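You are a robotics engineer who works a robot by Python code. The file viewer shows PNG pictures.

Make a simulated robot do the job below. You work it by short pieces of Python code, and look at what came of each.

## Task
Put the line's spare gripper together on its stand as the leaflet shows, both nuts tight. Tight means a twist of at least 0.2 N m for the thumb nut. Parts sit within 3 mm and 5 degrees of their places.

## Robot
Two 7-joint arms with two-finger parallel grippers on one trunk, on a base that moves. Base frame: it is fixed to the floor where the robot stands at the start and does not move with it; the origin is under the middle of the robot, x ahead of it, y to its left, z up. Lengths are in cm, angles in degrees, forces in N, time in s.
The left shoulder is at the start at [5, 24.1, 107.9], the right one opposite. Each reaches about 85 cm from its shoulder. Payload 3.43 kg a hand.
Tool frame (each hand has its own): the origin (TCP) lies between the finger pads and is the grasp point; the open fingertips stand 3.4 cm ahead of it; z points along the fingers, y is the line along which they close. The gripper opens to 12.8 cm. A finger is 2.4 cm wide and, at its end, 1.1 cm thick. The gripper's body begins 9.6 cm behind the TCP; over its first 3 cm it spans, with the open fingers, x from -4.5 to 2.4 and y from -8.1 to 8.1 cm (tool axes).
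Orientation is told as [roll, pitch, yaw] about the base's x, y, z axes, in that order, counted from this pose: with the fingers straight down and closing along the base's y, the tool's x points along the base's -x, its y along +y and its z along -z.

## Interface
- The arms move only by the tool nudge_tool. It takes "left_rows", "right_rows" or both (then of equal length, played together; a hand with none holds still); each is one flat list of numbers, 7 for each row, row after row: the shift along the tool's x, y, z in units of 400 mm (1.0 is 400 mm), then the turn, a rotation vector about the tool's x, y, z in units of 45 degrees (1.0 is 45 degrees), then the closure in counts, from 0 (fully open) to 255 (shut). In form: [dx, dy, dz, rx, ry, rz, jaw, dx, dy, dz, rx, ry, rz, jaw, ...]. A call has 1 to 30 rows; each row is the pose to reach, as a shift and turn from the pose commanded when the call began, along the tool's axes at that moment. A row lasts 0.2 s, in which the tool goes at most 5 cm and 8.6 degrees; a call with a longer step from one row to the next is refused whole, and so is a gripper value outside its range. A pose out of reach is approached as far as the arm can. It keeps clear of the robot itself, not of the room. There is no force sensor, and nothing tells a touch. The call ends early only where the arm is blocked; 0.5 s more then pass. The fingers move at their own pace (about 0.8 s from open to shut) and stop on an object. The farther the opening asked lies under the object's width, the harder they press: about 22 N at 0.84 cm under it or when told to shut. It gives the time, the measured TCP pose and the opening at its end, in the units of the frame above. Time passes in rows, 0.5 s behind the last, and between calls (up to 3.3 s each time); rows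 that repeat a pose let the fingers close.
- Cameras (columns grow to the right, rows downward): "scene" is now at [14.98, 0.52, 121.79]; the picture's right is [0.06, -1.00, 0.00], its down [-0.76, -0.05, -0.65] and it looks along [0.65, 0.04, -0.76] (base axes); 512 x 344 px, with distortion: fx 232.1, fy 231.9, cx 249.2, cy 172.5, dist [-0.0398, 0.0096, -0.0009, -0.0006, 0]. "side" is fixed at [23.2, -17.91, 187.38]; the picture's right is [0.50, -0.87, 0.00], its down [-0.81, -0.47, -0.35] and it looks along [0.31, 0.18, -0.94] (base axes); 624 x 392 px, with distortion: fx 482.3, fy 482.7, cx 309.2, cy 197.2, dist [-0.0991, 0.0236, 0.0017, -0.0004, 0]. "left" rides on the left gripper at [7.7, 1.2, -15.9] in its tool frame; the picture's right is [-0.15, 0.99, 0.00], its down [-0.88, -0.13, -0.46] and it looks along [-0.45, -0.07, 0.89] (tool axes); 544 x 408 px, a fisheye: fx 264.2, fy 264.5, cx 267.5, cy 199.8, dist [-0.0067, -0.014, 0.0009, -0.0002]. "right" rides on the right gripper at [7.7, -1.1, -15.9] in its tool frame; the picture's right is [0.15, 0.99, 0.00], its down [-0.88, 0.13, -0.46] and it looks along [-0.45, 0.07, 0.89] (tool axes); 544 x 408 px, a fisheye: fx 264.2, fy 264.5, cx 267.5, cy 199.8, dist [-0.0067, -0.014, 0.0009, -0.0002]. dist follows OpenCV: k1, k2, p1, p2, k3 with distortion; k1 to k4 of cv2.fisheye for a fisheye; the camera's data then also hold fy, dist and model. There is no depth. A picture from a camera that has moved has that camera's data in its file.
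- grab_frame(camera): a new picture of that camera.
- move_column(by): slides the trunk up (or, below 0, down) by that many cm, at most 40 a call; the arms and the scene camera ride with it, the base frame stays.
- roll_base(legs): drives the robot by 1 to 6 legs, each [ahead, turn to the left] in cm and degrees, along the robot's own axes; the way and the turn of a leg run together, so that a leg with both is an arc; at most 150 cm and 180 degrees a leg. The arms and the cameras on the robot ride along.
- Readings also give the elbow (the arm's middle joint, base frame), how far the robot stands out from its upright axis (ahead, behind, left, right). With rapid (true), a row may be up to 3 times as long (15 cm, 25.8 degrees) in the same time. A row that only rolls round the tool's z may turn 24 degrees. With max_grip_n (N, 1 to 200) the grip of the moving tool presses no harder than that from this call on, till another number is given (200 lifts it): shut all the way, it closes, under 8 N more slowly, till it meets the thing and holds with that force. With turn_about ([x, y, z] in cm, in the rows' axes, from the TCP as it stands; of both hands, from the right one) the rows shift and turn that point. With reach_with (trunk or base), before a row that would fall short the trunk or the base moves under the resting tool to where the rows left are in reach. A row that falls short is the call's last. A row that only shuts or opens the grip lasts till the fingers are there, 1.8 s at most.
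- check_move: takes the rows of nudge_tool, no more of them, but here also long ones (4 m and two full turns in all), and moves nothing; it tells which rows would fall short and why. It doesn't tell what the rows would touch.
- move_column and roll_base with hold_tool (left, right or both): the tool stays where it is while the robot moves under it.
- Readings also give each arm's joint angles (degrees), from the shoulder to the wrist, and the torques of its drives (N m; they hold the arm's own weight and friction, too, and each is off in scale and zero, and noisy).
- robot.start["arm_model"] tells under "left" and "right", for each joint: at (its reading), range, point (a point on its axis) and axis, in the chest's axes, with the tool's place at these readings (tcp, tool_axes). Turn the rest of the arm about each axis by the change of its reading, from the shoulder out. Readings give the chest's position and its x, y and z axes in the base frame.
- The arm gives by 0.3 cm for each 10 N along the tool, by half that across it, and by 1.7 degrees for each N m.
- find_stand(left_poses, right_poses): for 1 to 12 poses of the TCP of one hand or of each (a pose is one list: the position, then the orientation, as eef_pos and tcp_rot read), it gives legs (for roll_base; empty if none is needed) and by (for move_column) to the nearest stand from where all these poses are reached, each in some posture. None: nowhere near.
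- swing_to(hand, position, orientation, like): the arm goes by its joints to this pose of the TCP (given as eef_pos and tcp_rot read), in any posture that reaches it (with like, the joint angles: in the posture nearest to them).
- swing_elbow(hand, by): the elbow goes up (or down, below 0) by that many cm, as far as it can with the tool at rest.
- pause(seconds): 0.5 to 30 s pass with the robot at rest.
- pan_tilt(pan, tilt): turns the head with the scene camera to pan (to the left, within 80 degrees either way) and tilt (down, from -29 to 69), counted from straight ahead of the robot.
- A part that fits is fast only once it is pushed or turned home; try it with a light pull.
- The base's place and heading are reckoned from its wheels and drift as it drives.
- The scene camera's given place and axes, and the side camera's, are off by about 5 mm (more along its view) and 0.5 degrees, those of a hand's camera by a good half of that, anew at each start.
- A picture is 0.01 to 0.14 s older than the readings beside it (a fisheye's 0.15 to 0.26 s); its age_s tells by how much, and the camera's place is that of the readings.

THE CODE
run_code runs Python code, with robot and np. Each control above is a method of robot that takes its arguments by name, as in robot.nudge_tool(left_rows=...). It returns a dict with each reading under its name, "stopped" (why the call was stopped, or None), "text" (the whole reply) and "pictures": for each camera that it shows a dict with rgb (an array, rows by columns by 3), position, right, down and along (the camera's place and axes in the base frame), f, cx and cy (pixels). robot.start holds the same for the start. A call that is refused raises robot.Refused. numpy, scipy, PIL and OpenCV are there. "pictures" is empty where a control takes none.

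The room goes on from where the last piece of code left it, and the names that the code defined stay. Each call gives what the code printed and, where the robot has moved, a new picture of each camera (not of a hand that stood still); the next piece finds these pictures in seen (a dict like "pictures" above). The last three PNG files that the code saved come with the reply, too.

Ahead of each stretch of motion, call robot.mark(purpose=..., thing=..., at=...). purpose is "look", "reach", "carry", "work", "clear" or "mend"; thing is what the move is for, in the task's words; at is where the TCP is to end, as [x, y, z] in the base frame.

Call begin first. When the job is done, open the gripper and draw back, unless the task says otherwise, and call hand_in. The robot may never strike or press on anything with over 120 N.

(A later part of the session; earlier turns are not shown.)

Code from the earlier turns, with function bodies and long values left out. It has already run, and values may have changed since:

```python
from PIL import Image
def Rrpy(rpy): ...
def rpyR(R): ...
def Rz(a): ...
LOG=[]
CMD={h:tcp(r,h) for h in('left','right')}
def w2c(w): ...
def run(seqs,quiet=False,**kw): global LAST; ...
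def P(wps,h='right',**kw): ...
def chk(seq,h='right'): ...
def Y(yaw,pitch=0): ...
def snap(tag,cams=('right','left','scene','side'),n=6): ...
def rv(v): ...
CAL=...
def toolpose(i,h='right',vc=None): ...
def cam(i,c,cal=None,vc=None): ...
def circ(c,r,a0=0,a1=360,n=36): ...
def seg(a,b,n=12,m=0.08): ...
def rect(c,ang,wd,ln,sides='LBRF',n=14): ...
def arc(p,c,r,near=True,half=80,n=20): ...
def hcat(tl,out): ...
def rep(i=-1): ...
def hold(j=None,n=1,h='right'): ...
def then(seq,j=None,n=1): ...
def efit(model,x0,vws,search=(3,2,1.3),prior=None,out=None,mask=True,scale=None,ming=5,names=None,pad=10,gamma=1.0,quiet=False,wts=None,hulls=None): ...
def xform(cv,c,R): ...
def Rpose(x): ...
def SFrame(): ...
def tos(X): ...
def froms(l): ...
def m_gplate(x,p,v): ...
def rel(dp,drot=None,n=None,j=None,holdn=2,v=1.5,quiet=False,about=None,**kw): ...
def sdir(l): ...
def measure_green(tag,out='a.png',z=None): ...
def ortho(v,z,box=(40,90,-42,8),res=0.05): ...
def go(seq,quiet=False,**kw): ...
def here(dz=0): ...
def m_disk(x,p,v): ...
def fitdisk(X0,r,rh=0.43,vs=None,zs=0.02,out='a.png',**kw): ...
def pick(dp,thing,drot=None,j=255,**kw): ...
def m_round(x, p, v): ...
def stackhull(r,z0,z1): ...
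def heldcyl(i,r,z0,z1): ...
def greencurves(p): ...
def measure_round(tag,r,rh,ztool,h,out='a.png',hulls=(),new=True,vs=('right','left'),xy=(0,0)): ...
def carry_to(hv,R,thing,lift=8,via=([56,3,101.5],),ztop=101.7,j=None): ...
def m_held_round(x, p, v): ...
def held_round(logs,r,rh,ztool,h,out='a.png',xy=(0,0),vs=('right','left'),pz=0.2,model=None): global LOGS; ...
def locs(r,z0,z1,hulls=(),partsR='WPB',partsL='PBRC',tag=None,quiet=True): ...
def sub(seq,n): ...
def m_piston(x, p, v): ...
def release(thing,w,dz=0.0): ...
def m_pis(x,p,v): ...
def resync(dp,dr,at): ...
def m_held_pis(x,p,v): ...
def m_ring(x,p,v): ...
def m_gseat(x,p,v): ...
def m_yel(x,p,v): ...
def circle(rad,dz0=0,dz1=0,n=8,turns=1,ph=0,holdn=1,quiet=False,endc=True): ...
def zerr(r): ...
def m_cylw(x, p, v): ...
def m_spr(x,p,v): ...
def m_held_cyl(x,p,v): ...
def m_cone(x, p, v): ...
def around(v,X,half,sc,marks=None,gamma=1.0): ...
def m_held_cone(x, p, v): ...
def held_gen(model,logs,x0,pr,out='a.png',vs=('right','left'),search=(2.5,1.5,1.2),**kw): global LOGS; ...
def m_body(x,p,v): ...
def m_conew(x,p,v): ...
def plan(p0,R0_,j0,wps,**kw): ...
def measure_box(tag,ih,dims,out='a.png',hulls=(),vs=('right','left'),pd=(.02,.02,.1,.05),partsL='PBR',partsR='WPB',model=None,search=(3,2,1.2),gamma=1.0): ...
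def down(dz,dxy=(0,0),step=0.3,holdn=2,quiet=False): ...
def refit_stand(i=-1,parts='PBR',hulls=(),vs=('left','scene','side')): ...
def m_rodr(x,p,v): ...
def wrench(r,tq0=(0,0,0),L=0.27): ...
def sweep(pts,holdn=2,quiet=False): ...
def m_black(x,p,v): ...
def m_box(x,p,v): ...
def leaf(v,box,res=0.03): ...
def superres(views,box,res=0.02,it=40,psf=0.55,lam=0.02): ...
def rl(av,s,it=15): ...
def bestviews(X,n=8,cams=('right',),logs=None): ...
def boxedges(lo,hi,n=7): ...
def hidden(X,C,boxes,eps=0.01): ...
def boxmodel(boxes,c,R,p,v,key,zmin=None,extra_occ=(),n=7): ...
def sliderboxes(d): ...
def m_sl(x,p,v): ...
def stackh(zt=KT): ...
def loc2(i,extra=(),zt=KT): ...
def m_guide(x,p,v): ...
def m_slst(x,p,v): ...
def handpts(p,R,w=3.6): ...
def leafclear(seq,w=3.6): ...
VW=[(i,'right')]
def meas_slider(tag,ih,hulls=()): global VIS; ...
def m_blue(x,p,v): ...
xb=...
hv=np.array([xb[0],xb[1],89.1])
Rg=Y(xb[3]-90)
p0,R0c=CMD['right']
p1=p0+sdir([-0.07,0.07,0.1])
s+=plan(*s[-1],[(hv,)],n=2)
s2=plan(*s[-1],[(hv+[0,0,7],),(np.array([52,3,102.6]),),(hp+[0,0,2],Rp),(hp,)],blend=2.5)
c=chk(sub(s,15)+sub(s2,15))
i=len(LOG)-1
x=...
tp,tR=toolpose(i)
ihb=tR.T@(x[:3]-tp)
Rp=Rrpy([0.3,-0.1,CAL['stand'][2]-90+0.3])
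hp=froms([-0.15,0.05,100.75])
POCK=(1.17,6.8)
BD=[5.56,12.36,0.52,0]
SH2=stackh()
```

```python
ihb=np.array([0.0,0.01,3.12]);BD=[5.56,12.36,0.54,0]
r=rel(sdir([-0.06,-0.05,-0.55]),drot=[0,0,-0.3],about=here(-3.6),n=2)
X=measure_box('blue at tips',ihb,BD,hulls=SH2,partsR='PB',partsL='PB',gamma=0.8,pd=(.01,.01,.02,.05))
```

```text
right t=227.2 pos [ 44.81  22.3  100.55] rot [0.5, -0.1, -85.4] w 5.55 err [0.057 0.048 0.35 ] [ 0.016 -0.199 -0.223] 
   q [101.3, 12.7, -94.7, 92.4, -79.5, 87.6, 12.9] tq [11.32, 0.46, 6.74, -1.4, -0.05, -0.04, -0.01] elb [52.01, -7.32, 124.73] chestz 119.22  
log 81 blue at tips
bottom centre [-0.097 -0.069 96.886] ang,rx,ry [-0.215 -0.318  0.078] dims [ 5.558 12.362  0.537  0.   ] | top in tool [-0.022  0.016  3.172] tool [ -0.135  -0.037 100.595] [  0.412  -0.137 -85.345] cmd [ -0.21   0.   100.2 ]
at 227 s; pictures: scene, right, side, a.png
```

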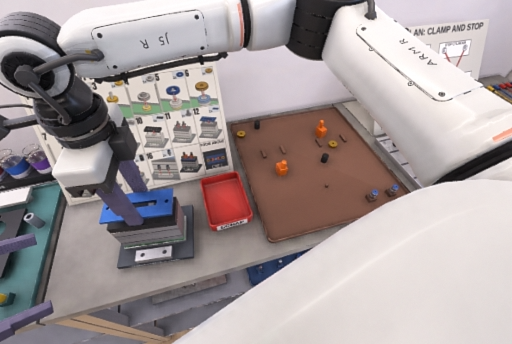

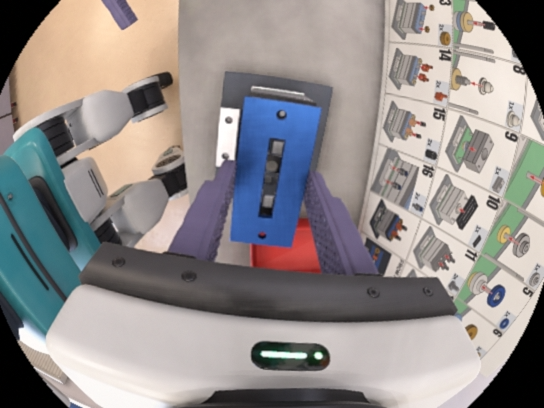

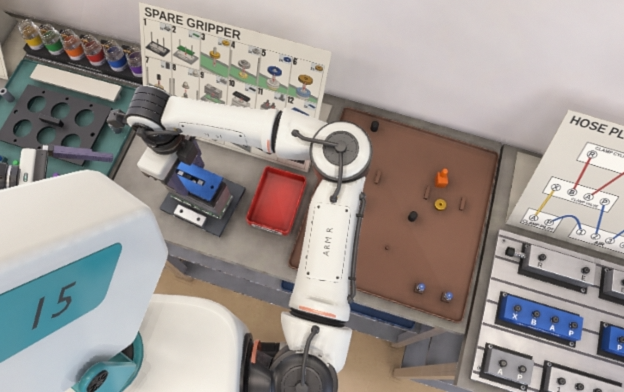

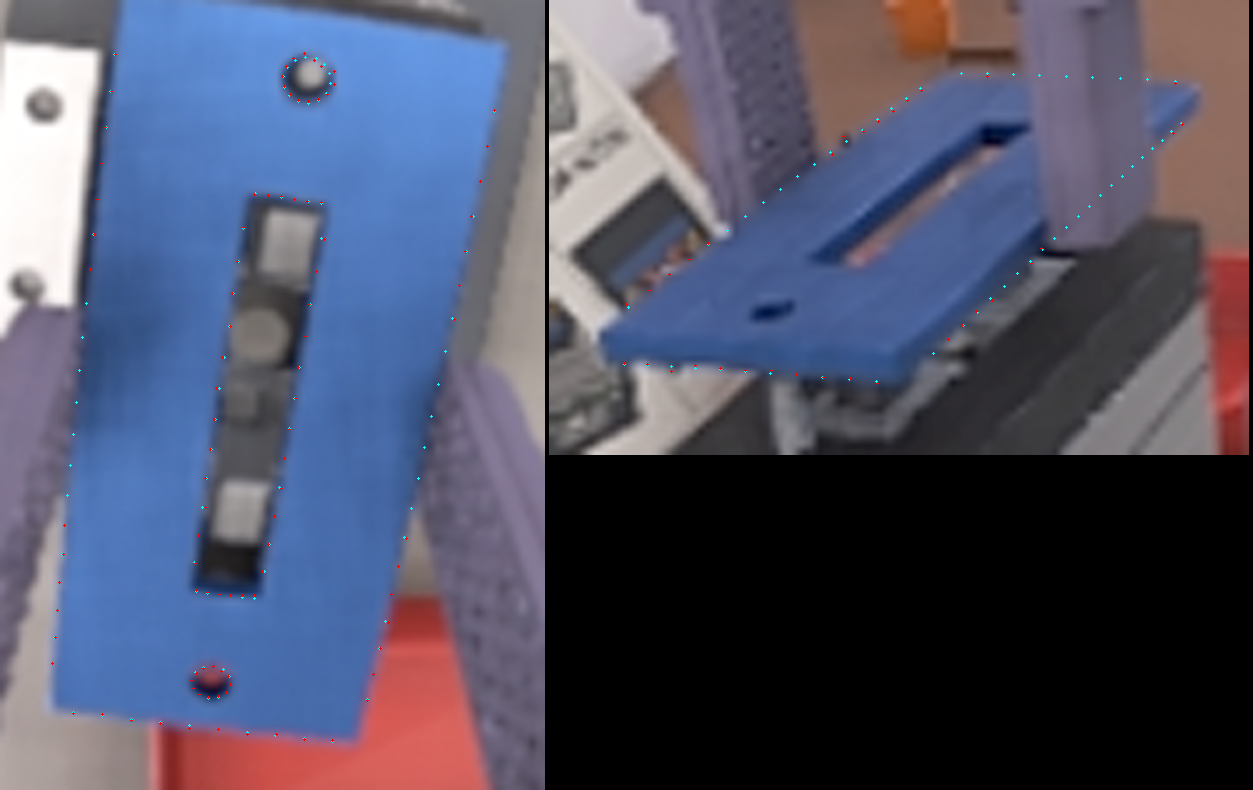

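```python
resync(sdir([0.05,0.04,0]),[0,0,0.05],here(-3.6))
r=down(0.8,step=0.2);print(zerr(r))
X=measure_box('blue on tips',ihb,BD,hulls=SH2,partsR='PB',partsL='PB',gamma=0.8,pd=(.01,.01,.02,.05))
```

```text
right t=228.5 pos [44.78 22.32 99.73] rot [0.4, -0.1, -85.4] w 5.55 err [-0.019  0.024  0.33 ] [ 0.008 -0.1   -0.273] 
   q [100.6, 12.6, -95.2, 92.3, -80.2, 86.9, 12.9] tq [11.51, -0.11, 6.96, -1.25, 0.0, 0.02, 0.02] elb [51.91, -6.83, 124.87] chestz 119.22  
0.3299999999999983
log 82 blue on tips
bottom centre [-0.041 -0.023 96.065] ang,rx,ry [-0.131 -0.5    0.484] dims [ 5.579 12.365  0.541  0.   ] | top in tool [-0.032  0.017  3.217] tool [-0.078  0.02  99.822] [  0.435  -0.132 -85.3  ] cmd [-0.16  0.04 99.4 ]
at 229 s; pictures: scene, right, side, a.png
```

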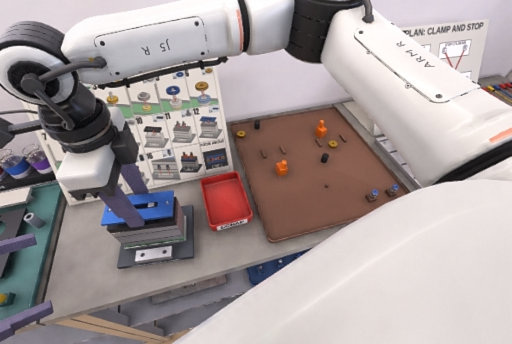

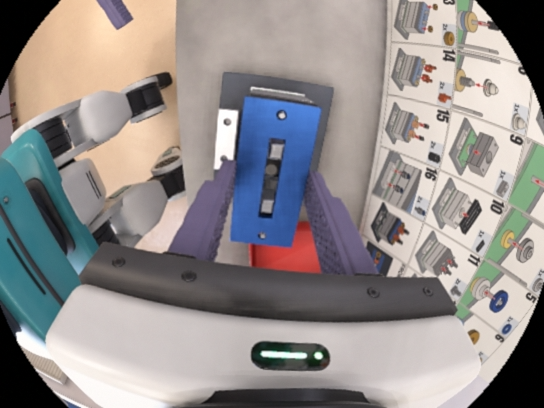

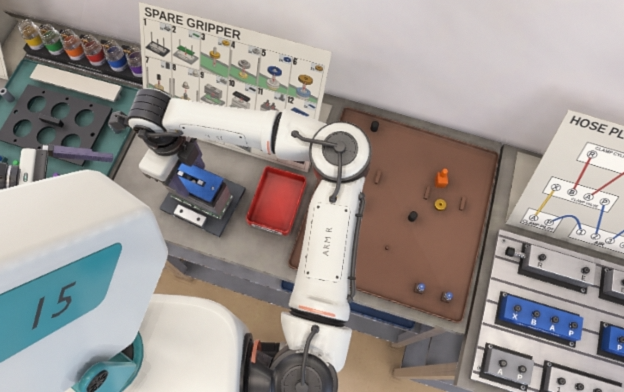

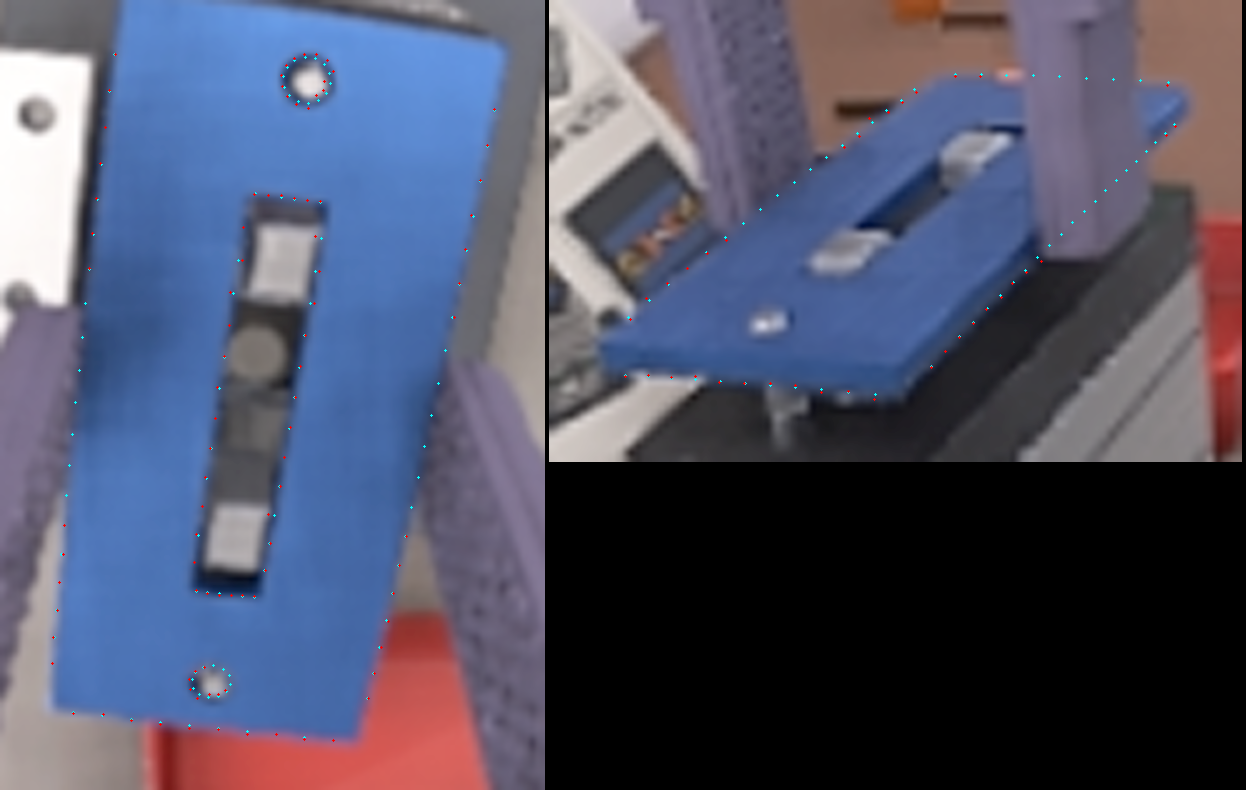

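```python
r=down(1.35,step=0.23);e=zerr(r);print(e)
if e<0.5:
    r=down(0.45,step=0.23);print(zerr(r))
X=measure_box('blue low',ihb,BD,hulls=SH2,partsR='PB',partsL='PB',gamma=0.8,pd=(.01,.01,.02,.05))
```

```text
right t=230.2 pos [44.8  22.25 98.45] rot [0.5, -0.1, -85.3] w 5.55 err [ 0.001 -0.046  0.4  ] [ 0.017 -0.199 -0.173] 
   q [99.4, 12.6, -96.1, 92.8, -81.5, 85.8, 13.1] tq [11.04, 0.48, 6.63, -1.08, 0.1, -0.16, 0.0] elb [51.83, -6.92, 123.83] chestz 119.22  
0.3999999999999915
right t=231.1 pos [44.82 22.26 98.02] rot [0.5, 0.0, -85.3] w 5.55 err [ 0.021 -0.036  0.42 ] [ 0.116 -0.191 -0.173] 
   q [99.0, 12.7, -96.3, 92.6, -81.7, 85.6, 13.0] tq [10.28, 0.19, 5.32, -1.07, -0.16, -0.05, 0.02] elb [51.95, -6.75, 123.67] chestz 119.23  
0.4199999999999875
log 83 blue low
bottom centre [ 0.007 -0.068 94.447] ang,rx,ry [-0.178  0.064  0.106] dims [ 5.56  12.359  0.536  0.   ] | top in tool [-0.059  0.017  3.156] tool [-0.033 -0.006 98.139] [  0.42   -0.081 -85.314] cmd [-0.16  0.04 97.6 ]
at 231 s; pictures: scene, right, side, a.png
```

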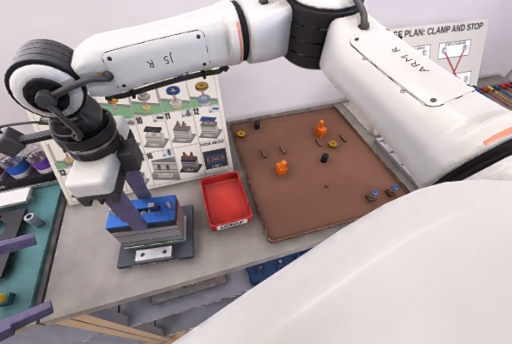

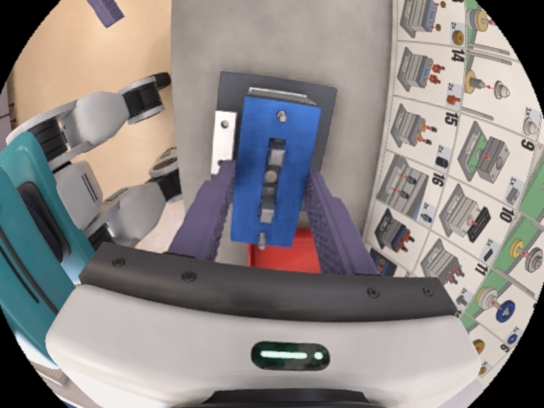

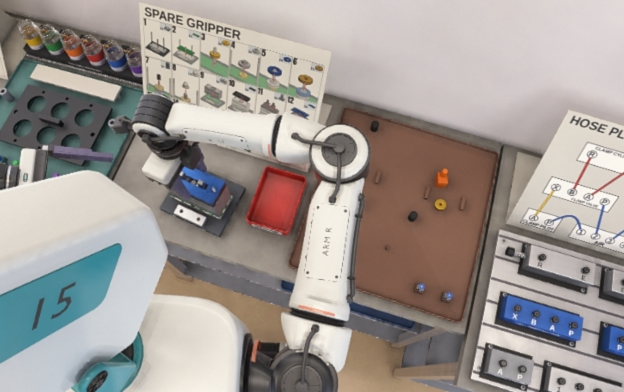

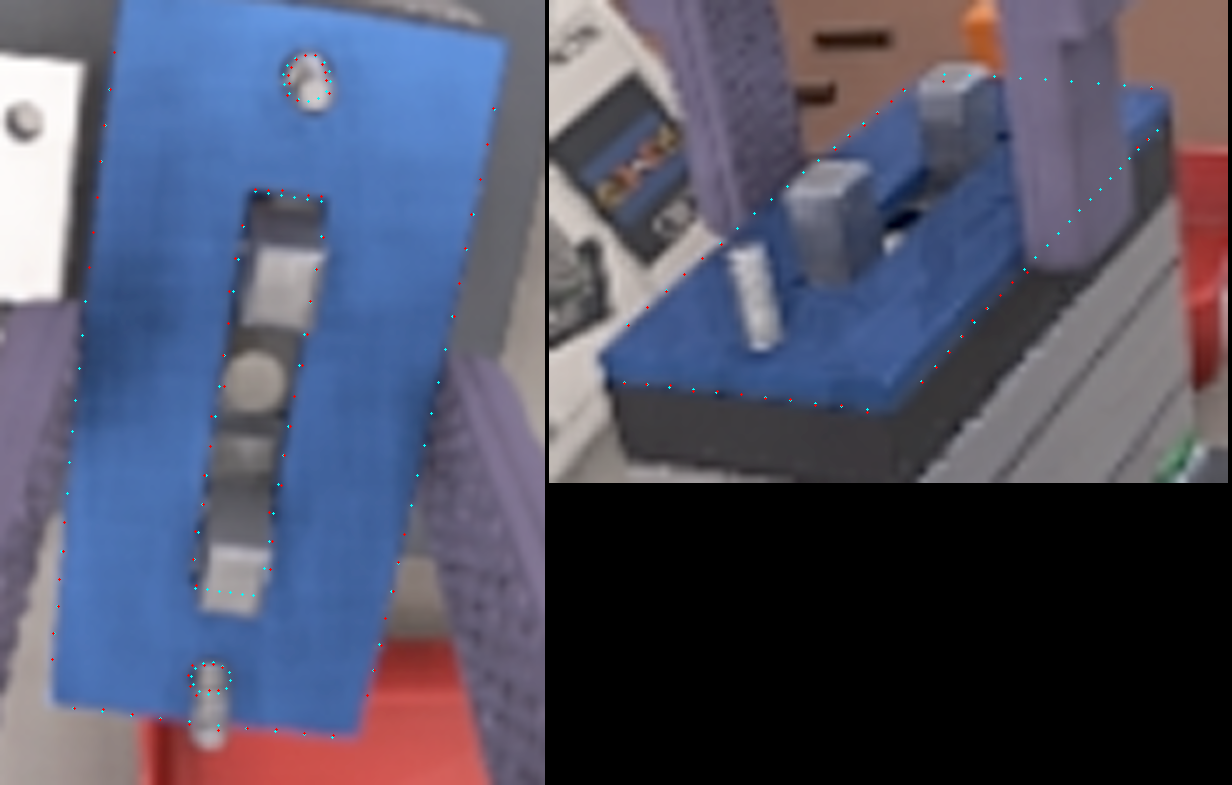

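```python
N1=np.array([76.61,1.86,85.0]);N2=np.array([70.10,-25.47,85.0])
for nm,X,f in (('n1',N1,'a.png'),('n2',N2,'b.png')):
    bv=bestviews(X,30);print(nm,[(d,i,round(float(np.degrees(np.arccos((cam(i,c)['position']-X)[2]/d))))) for d,i,c in bv])
    el=sorted(bv,key=lambda v:(cam(*v[1:])['position']-X)[2]/v[0])
    pk=bv[:3]+el[:5]
    tl=[around(v[1:],X,22,7) for v in pk]+[around((78,'scene'),X,11,14),around((74,'left'),X,11,14)]
    tl=[np.pad(t,((0,308-t.shape[0]),(0,308-t.shape[1]),(0,0))) for t in tl]
    Image.fromarray(np.vstack([np.hstack(tl[:5]),np.hstack(tl[5:])])).save(f)
Xr=froms([0,5.18,95.8])
hcat([around((83,'left'),Xr,16,16),around((71,'left'),Xr,16,16),around((57,'left'),Xr,16,16)],'c.png')
```

```text
n1 [(22.1, 3, 30), (22.4, 40, 37), (23.7, 39, 34), (23.9, 73, 29), (24.4, 74, 28), (25.9, 72, 27), (29.9, 31, 51), (30.9, 2, 21), (30.9, 30, 49), (34.0, 79, 57), (34.7, 78, 55), (41.3, 18, 60), (46.1, 4, 45), (66.7, 1, 38)]
n2 [(18.7, 25, 5), (20.6, 24, 6), (20.8, 68, 17), (22.7, 67, 16), (23.0, 59, 35), (24.7, 12, 41), (24.7, 58, 33), (26.0, 46, 34), (26.1, 11, 39), (27.7, 35, 40), (29.2, 45, 30), (35.8, 5, 47), (64.1, 1, 35)]
at 231 s; pictures: a.png, b.png, c.png
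```

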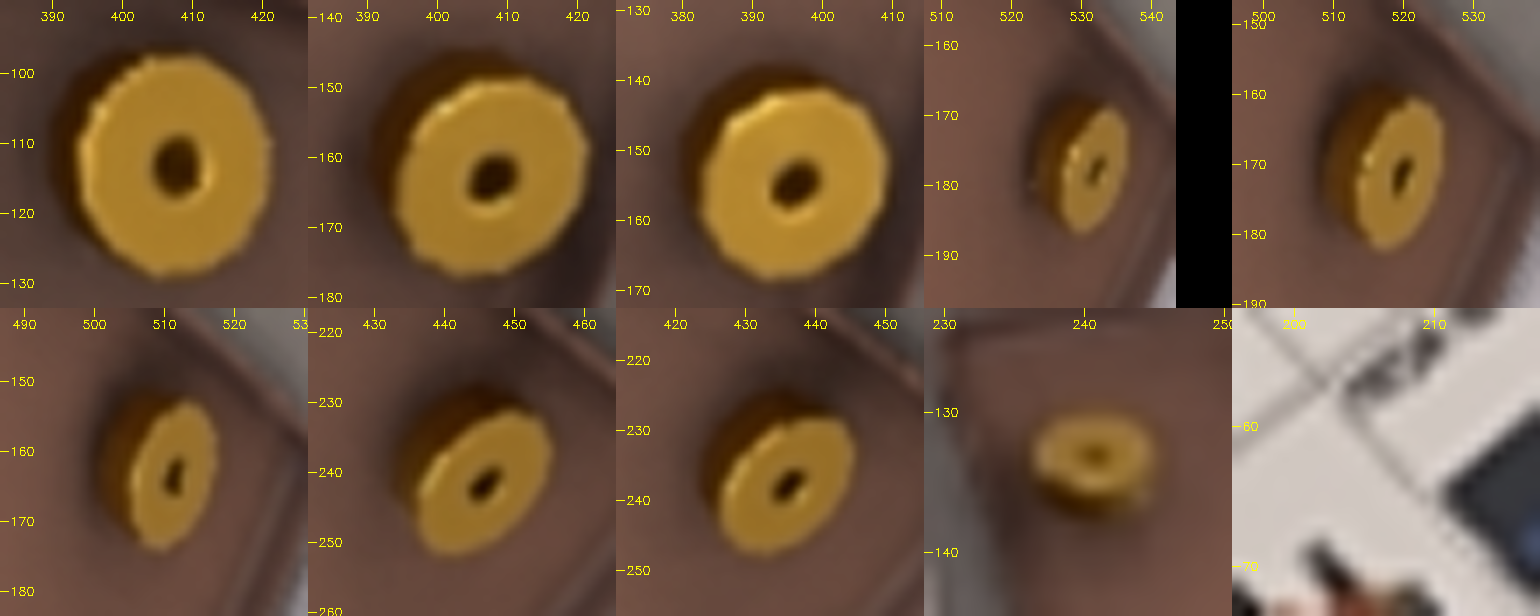

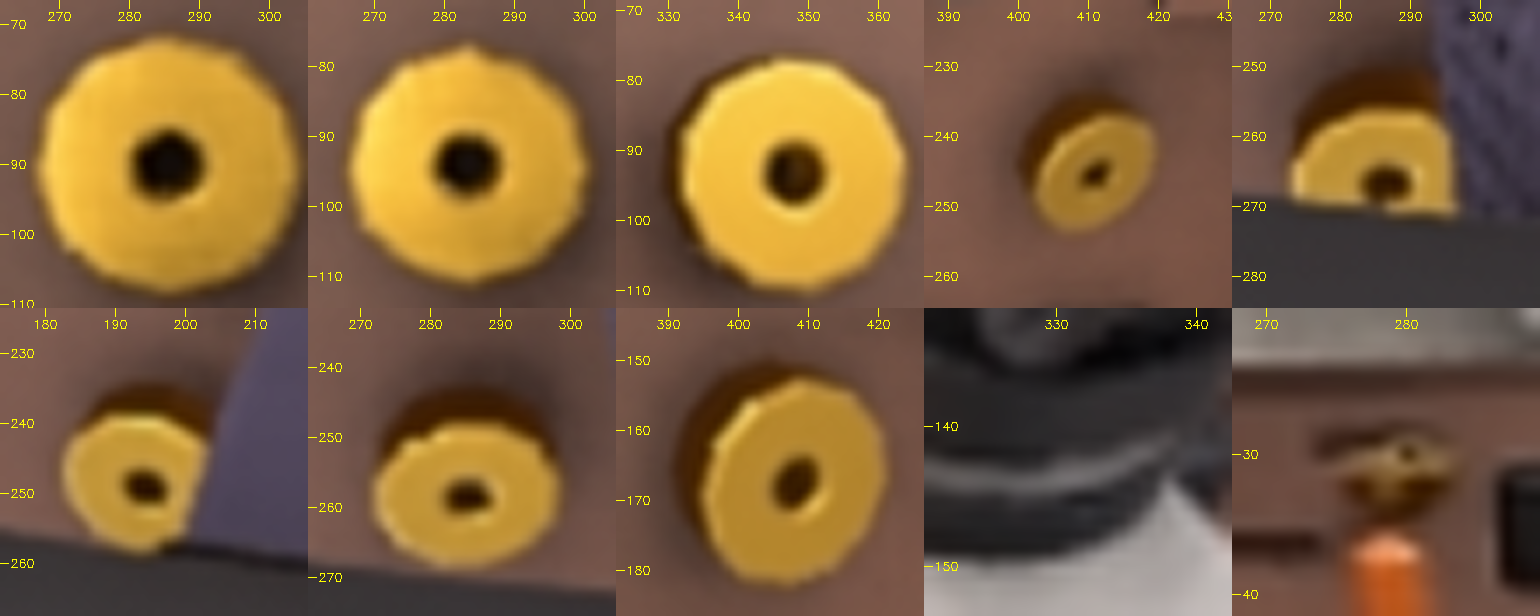

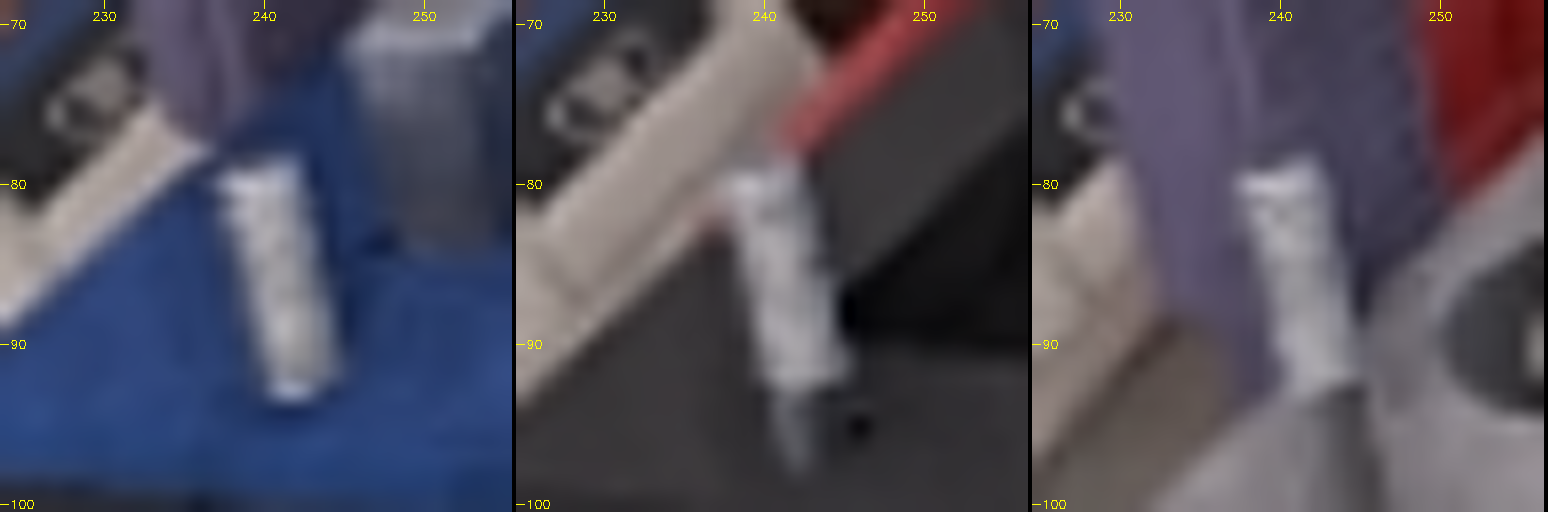

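```python
def poly12(c,r,ph,n=2,ks=range(12)):
    out=[]
    for k in ks:
        a=np.radians(ph+30*k-15);b=np.radians(ph+30*k+15)
        out.append(seg(np.array(c)+r*np.array([np.cos(a),np.sin(a),0]),np.array(c)+r*np.array([np.cos(b),np.sin(b),0]),n,0.2))
    return out
def m_nutt(x,p,v):
    k=VW.index(v);c=np.array(x[:3])+[*x[7+2*k:9+2*k],0]
    cv=poly12(c,x[3],x[4],3)+[circ(c,x[5],n=12)]
    return cv
def m_nutb(x,p,v):
    k=VW.index(v);c=np.array(x[:3])+[*x[8+2*k:10+2*k],0]
    return poly12(c,x[3],x[4],3)+[circ(c,x[5],n=12),arc(p,c-[0,0,x[6]],x[7],True,60,14)]
for ph in (0,10,20):
    VW=[(i,'right') for i in (25,24,68,67,59,58,46)]
    xn2=efit(m_nutt,[70.1,-25.47,85.3,1.3,ph,0.36,0]+[0,0]*len(VW),VW,prior=[.3,.3,.3,.1,10,.1,1]+[.08,.08]*len(VW),out='a.png',search=(3,2,1.2),quiet=True);print(xn2[:6])
for ph in (0,10,20):
    VW=[(i,'right') for i in (3,40,39,73,74,31,30,78)]
    xn1=efit(m_nutb,[76.61,1.86,85.3,1.3,ph,0.36,1.1,1.28]+[0,0]*len(VW),VW,prior=[.3,.3,.3,.1,10,.1,.3,.02]+[.08,.08]*len(VW),out='b.png',search=(3,2,1.2),quiet=True);print(xn1[:8])
```

```text
[ 70.148 -25.445  85.385   1.274  -8.298   0.343]
[ 70.148 -25.444  85.39    1.27   17.897   0.343]
[ 70.148 -25.444  85.395   1.269  18.311   0.343]
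[76.681  1.896 85.362  1.29  -4.86   0.33   0.955  1.248]
[76.681  1.897 85.359  1.292  8.29   0.33   0.951  1.25 ]
[76.681  1.896 85.362  1.29  24.758  0.33   0.955  1.248]
at 231 s; pictures: a.png, b.png
```

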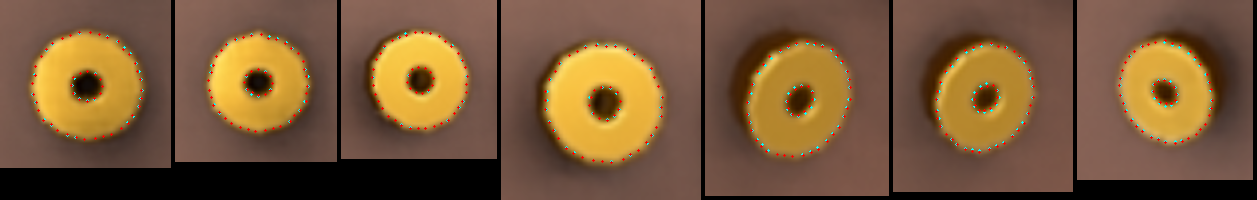

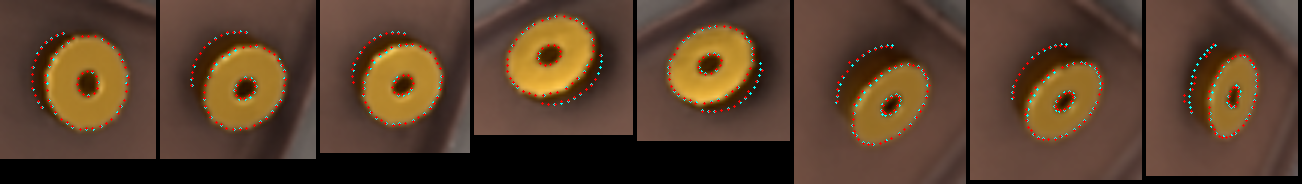

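```python
N2=np.array([70.148,-25.444,85.39]);N1=np.array([76.68,1.9,85.36]);LT=3.62
hv=N2+[0.2,0.2,LT-0.6+1.3];Rg=Y(-15)
p0,R0c=CMD['right']
s=plan(p0+[0,0,0.15],R0c,w2c(7.0),[(np.array([p0[0],p0[1],102.3]),),(np.array([56,3,101.5]),None,w2c(7.0)),(hv+[-0.5,0.6,5],Rg,w2c(4.2)),(hv+[0,0,0.7],)],blend=2.5)
s+=plan(*s[-1],[(hv,)],n=2)
for yw in (90,80):
    Rp=Y(yw);hp=froms([0,5.18,101.6])
    s2=plan(*s[-1],[(hv+[0,0,6],),(np.array([56,3,103]),Y(40)),(hp+[0,0,2],Rp),(hp,)],blend=2.5)
    s3=[(hp+[0,0,-1],Y(a),255) for a in np.linspace(yw,-240,9)[1:]]
    print(len(s),len(s2));c=chk(sub(s,10)+sub(s2,12)+s3)
```

```text
23 21
30 rows: every row is in reach
23 21
30 rows: every row is in reach
at 231 s; pictures: scene, side
```

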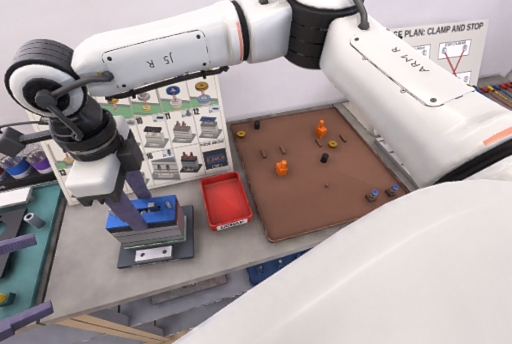

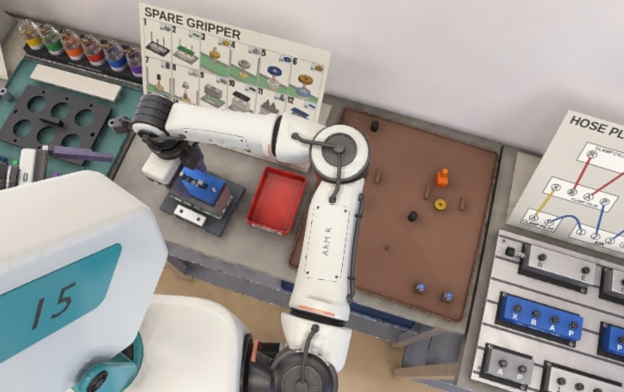

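```python
release('blue cover plate',7.0,dz=0.15)
robot.mark(purpose="reach",thing="thumb nut",at=list(hv))
r=go(then(s,n=2))
snap('over nut2');i=len(LOG)-1
x=fitdisk(N2,1.26,0.34)
rep()
```

```text
right t=237.3 pos [ 70.3  -25.52  90.04] rot [0.2, -0.3, -15.4] w 4.23 err [-0.048 -0.276  0.33 ] [ 0.114 -0.342 -0.399] 
   q [87.1, 79.1, -96.9, 83.0, -89.4, 79.9, -132.3] tq [7.4, 0.7, 6.61, -0.33, 0.01, 0.07, 0.01] elb [44.02, -39.53, 118.68] chestz 119.33  
log 84 over nut2
 [ 70.275 -25.443  85.39    1.252   0.338] +- [0.011 0.008 0.02  0.007 0.009] rms px 0.25 n 59
in tool [0.086 0.065 4.596] minus tcp [-0.038  0.093 -4.596]
tool [ 70.313 -25.537  89.986] [  0.183  -0.304 -15.393] minus cmd [-0.035 -0.293  0.276] [ 0.097 -0.341 -0.392]
at 237 s; pictures: scene, right, side, a.png
```

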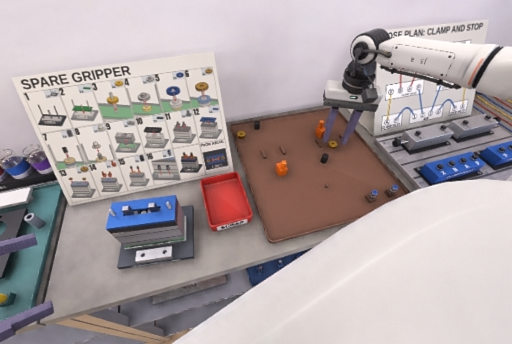

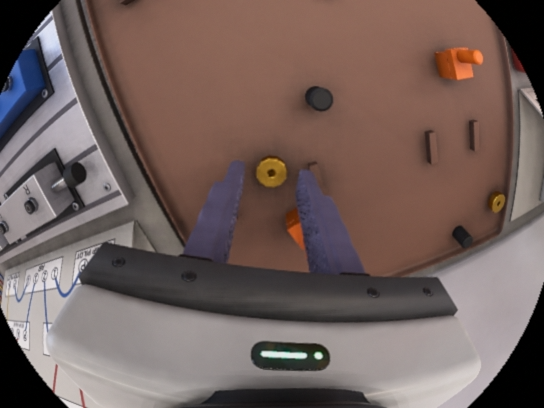

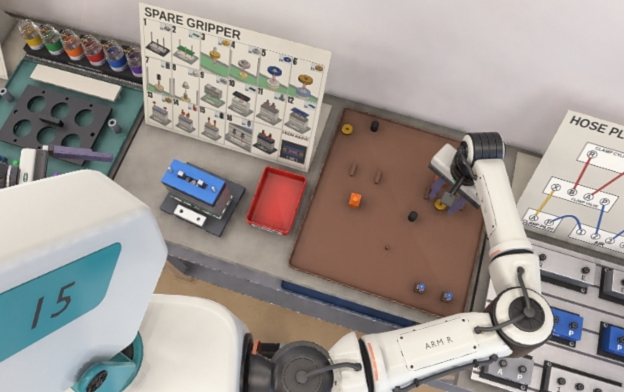

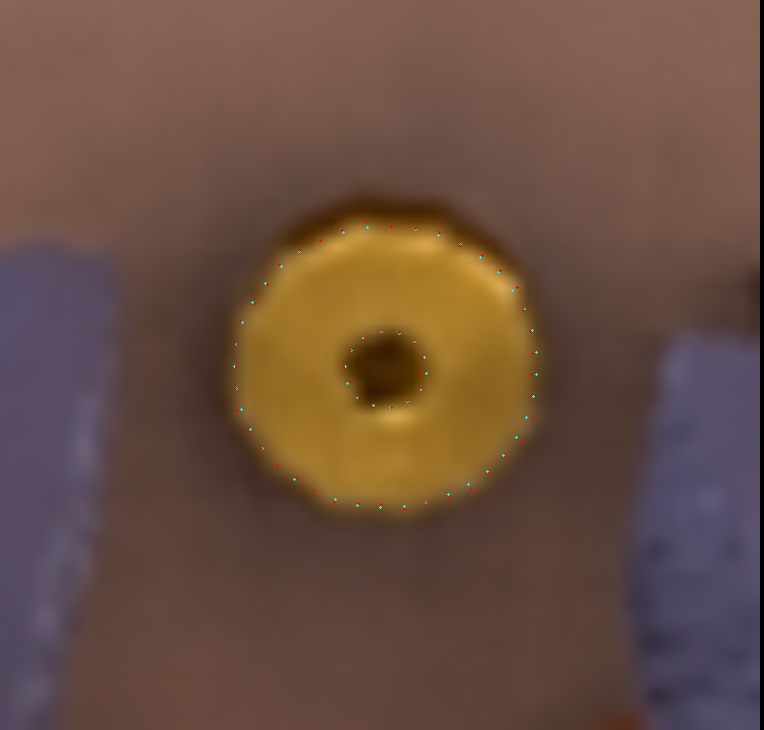

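```python
p,R=CMD['right'];tg=p+[-0.04,0.08,-1.57];robot.mark(purpose="reach",thing="thumb nut",at=list(tg))
s=P([(tg,rv([-0.08,0.28,0])@R,w2c(3.4))],v=1.5,acc=0.7);s=[(a,b,w2c(3.4)) for a,b,c in s]
r=run({'right':then(then(s,n=1),j=255)})
snap('nut2 gripped');i=len(LOG)-1
x=fitdisk([x[0],x[1],85.39],1.255,0.34);rep()
tp,tR=toolpose(i);ihn=tR.T@(x[:3]-tp)
```

```text
right t=238.9 pos [ 70.01 -25.17  88.47] rot [0.2, 0.2, -15.3] w 2.47 err [-0.298 -0.006  0.33 ] [ 0.325 -0.139 -0.301] 
   q [85.2, 78.4, -97.5, 82.6, -89.1, 77.8, -132.1] tq [7.14, 0.79, 6.36, -0.35, -0.02, 0.15, 0.05] elb [44.28, -39.65, 118.5] chestz 119.33  
log 85 nut2 gripped
 [ 70.24  -25.13   85.39    1.258   0.347] +- [0.012 0.01  0.02  0.009 0.009] rms px 0.31 n 45
in tool [-0.25   0.044  2.986] minus tcp [ 0.245 -0.012 -2.987]
tool [ 69.995 -25.118  88.377] [  0.179   0.206 -15.319] minus cmd [-0.313  0.046  0.237] [ 0.306 -0.128 -0.32 ]
at 239 s; pictures: scene, right, side, a.png
```

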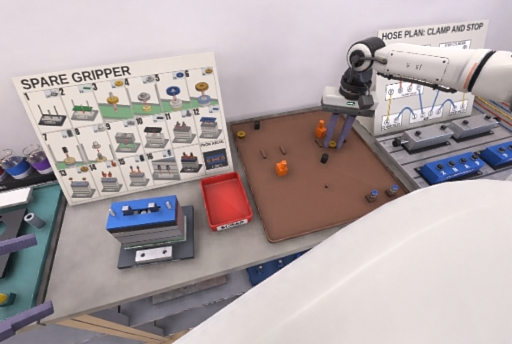

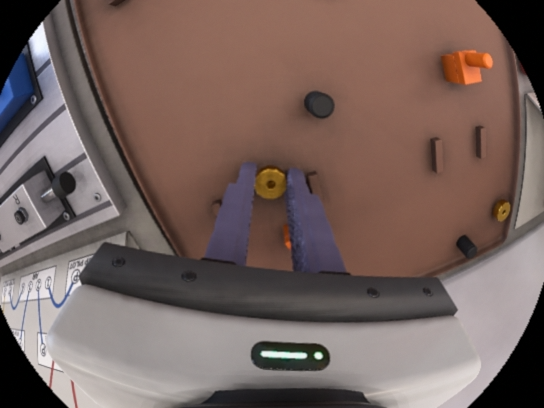

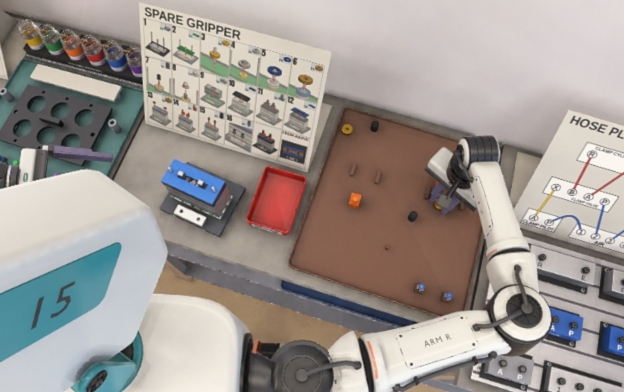

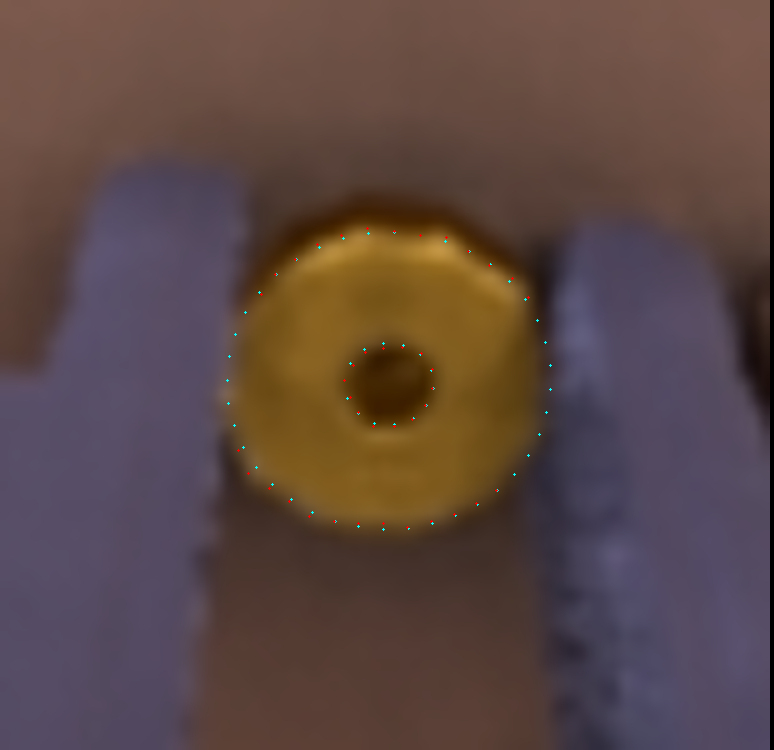

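```python
p,R=CMD['right'];tg=p+R@[-0.21,0,0];robot.mark(purpose="mend",thing="thumb nut",at=list(tg))
run({'right':[(p,R,w2c(3.0))]},quiet=True)
r=run({'right':[(tg,R,w2c(3.0))]*2})
snap('nut2 loose');i=len(LOG)-1
x=fitdisk([x[0],x[1],85.39],1.255,0.34);rep()
```

```text
right t=240.2 pos [ 70.09 -25.34  88.51] rot [-0.3, 0.1, -15.4] w 2.95 err [-0.421 -0.122  0.371] [-0.184 -0.105 -0.399] 
   q [85.3, 77.9, -97.5, 82.0, -89.4, 78.1, -132.1] tq [7.0, 0.25, 6.51, -0.72, 0.02, 0.09, -0.01] elb [44.43, -39.35, 118.55] chestz 119.33  
log 86 nut2 loose
 [ 70.331 -25.369  85.39    1.264   0.354] +- [0.011 0.007 0.02  0.006 0.008] rms px 0.21 n 59
in tool [-0.208 -0.019  3.054] minus tcp [ 0.186 -0.088 -3.054]
tool [ 70.146 -25.281  88.444] [ -0.32    0.101 -15.338] minus cmd [-0.365 -0.062  0.305] [-0.203 -0.1   -0.337]
at 240 s; pictures: scene, right, side, a.png
```

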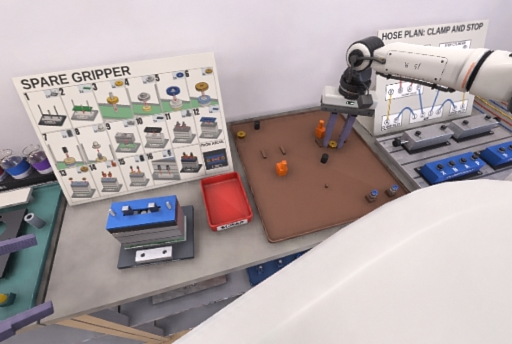

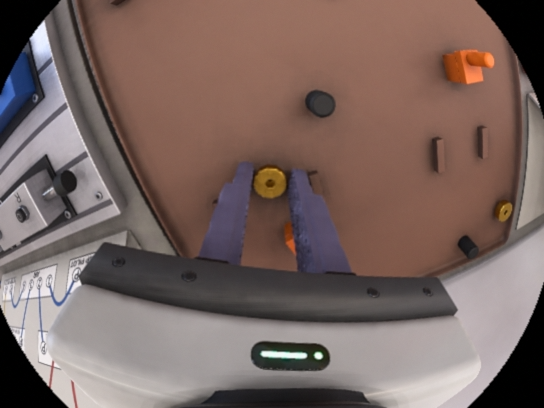

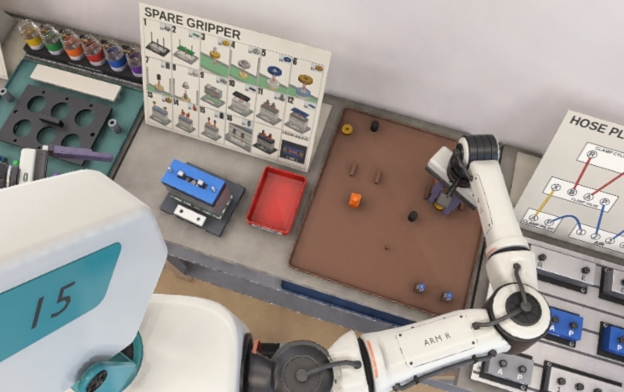

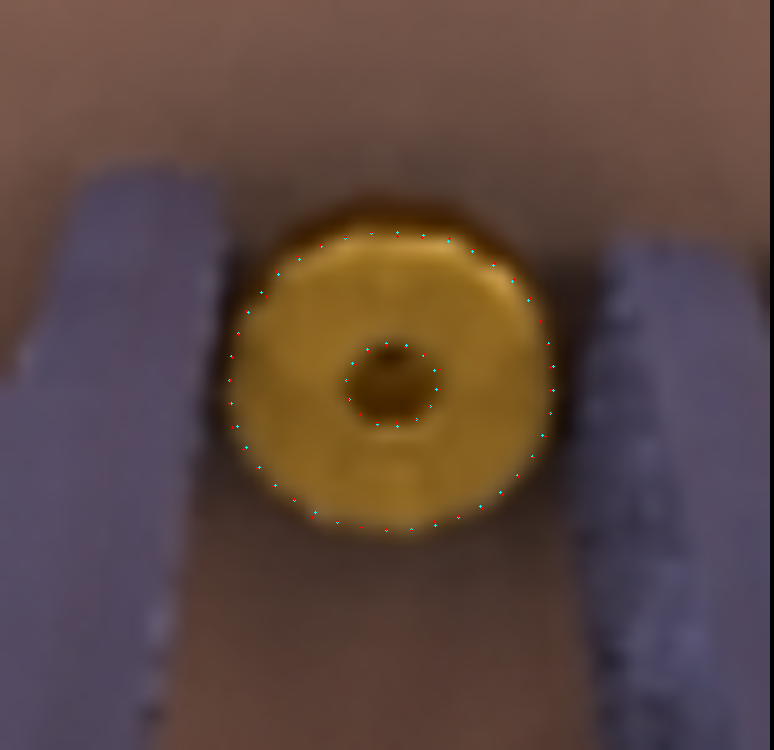

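```python
p,R=CMD['right'];tg=p+R@[-0.19,0,0]+[0,0,-0.04]
r=run({'right':[(tg,R,w2c(3.0))]*2})
snap('nut2 loose2');i=len(LOG)-1
x=fitdisk([x[0],x[1],85.39],1.255,0.34);rep()
```

```text
right t=240.7 pos [ 70.5  -25.57  88.47] rot [-0.3, 0.2, -15.5] w 2.95 err [-0.194 -0.302  0.372] [-0.158 -0.008 -0.499] 
   q [85.2, 77.7, -97.5, 81.3, -89.3, 78.2, -132.5] tq [7.08, 0.29, 6.55, -0.5, 0.01, 0.1, 0.01] elb [44.48, -39.28, 118.53] chestz 119.33  
log 87 nut2 loose2
 [ 70.327 -25.477  85.39    1.258   0.339] +- [0.011 0.007 0.02  0.006 0.008] rms px 0.22 n 58
in tool [0.03  0.023 3.01 ] minus tcp [-0.035  0.017 -3.01 ]
tool [ 70.362 -25.494  88.4  ] [ -0.315   0.16  -15.424] minus cmd [-0.332 -0.226  0.302] [-0.183 -0.044 -0.424]
at 241 s; pictures: scene, side, a.png
```

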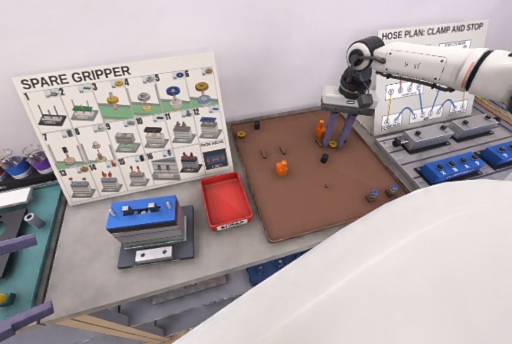

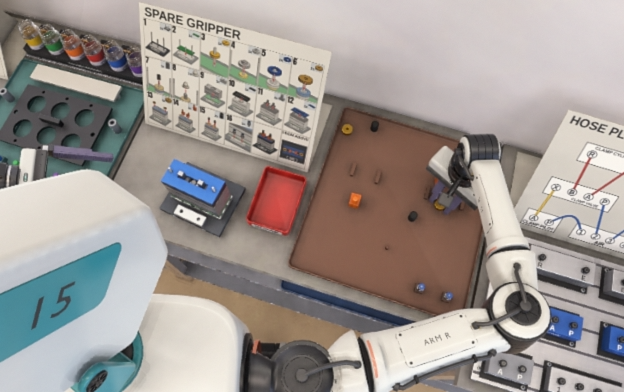

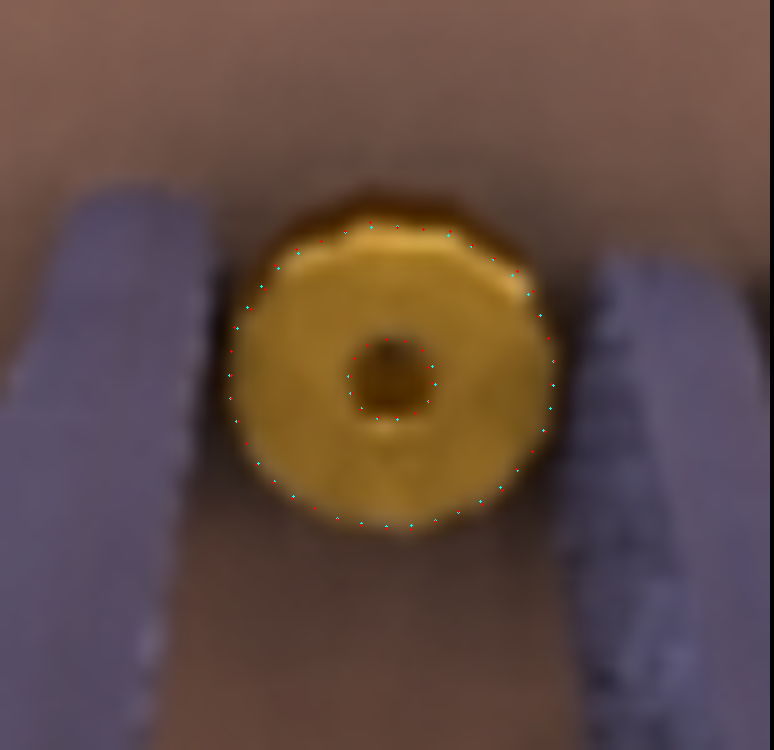

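```python
robot.mark(purpose="reach",thing="thumb nut",at=list(here(0.3)))
r=run({'right':hold(255)})
snap('nut2 gripped2');i=len(LOG)-1
x=fitdisk([x[0],x[1],85.39],1.255,0.34);tp,tR=toolpose(i);ihn=tR.T@(x[:3]-tp)
assert abs(ihn[0])<0.1 and abs(r['right_gripper_width']-2.48)<0.1
Rp=rv([0,-0.2,0])@Y(88);hp=froms([-0.15,5.2,101.3])
robot.mark(purpose="carry",thing="thumb nut",at=list(hp))
s=P([(here(6),),(np.array([56,3,103]),Y(40)),(hp+[0,0,2.2],Rp),(hp+[0,0,0.7],)],blend=2.5);s+=plan(*s[-1],[(hp,)],n=2)
r=go(then(s,n=2))
snap('nut2 over rod');i=len(LOG)-1
X=toolpose(i)[0]+[0,0,-4]
hcat([around((i,'right'),X,50,7),around((i,'left'),X,35,10)],'a.png');rep()
```

```text
right t=241.5 pos [ 70.49 -25.57  88.47] rot [-0.3, 0.2, -15.5] w 2.46 err [-0.204 -0.302  0.372] [-0.158 -0.008 -0.499] 
   q [85.2, 77.6, -97.5, 81.3, -89.3, 78.2, -132.5] tq [7.29, 0.78, 6.4, -0.32, 0.04, -0.02, -0.02] elb [44.48, -39.28, 118.53] chestz 119.33  
log 88 nut2 gripped2
 [ 70.196 -25.42   85.39    1.262   0.34 ] +- [0.011 0.011 0.02  0.007 0.01 ] rms px 0.22 n 46
in tool [0.164 0.042 3.01 ] minus tcp [-0.16   0.069 -3.01 ]
Traceback (most recent call last):
  File "code138", line 5, in <module>
    assert abs(ihn[0])<0.1 and abs(r['right_gripper_width']-2.48)<0.1
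           ^^^^^^^^^^^^^^^^^^^^^^^^^^^^^^^^^^^^^^^^^^^^^^^^^^^^^^^^^^
AssertionError
at 242 s; pictures: scene, right, side, a.png
```

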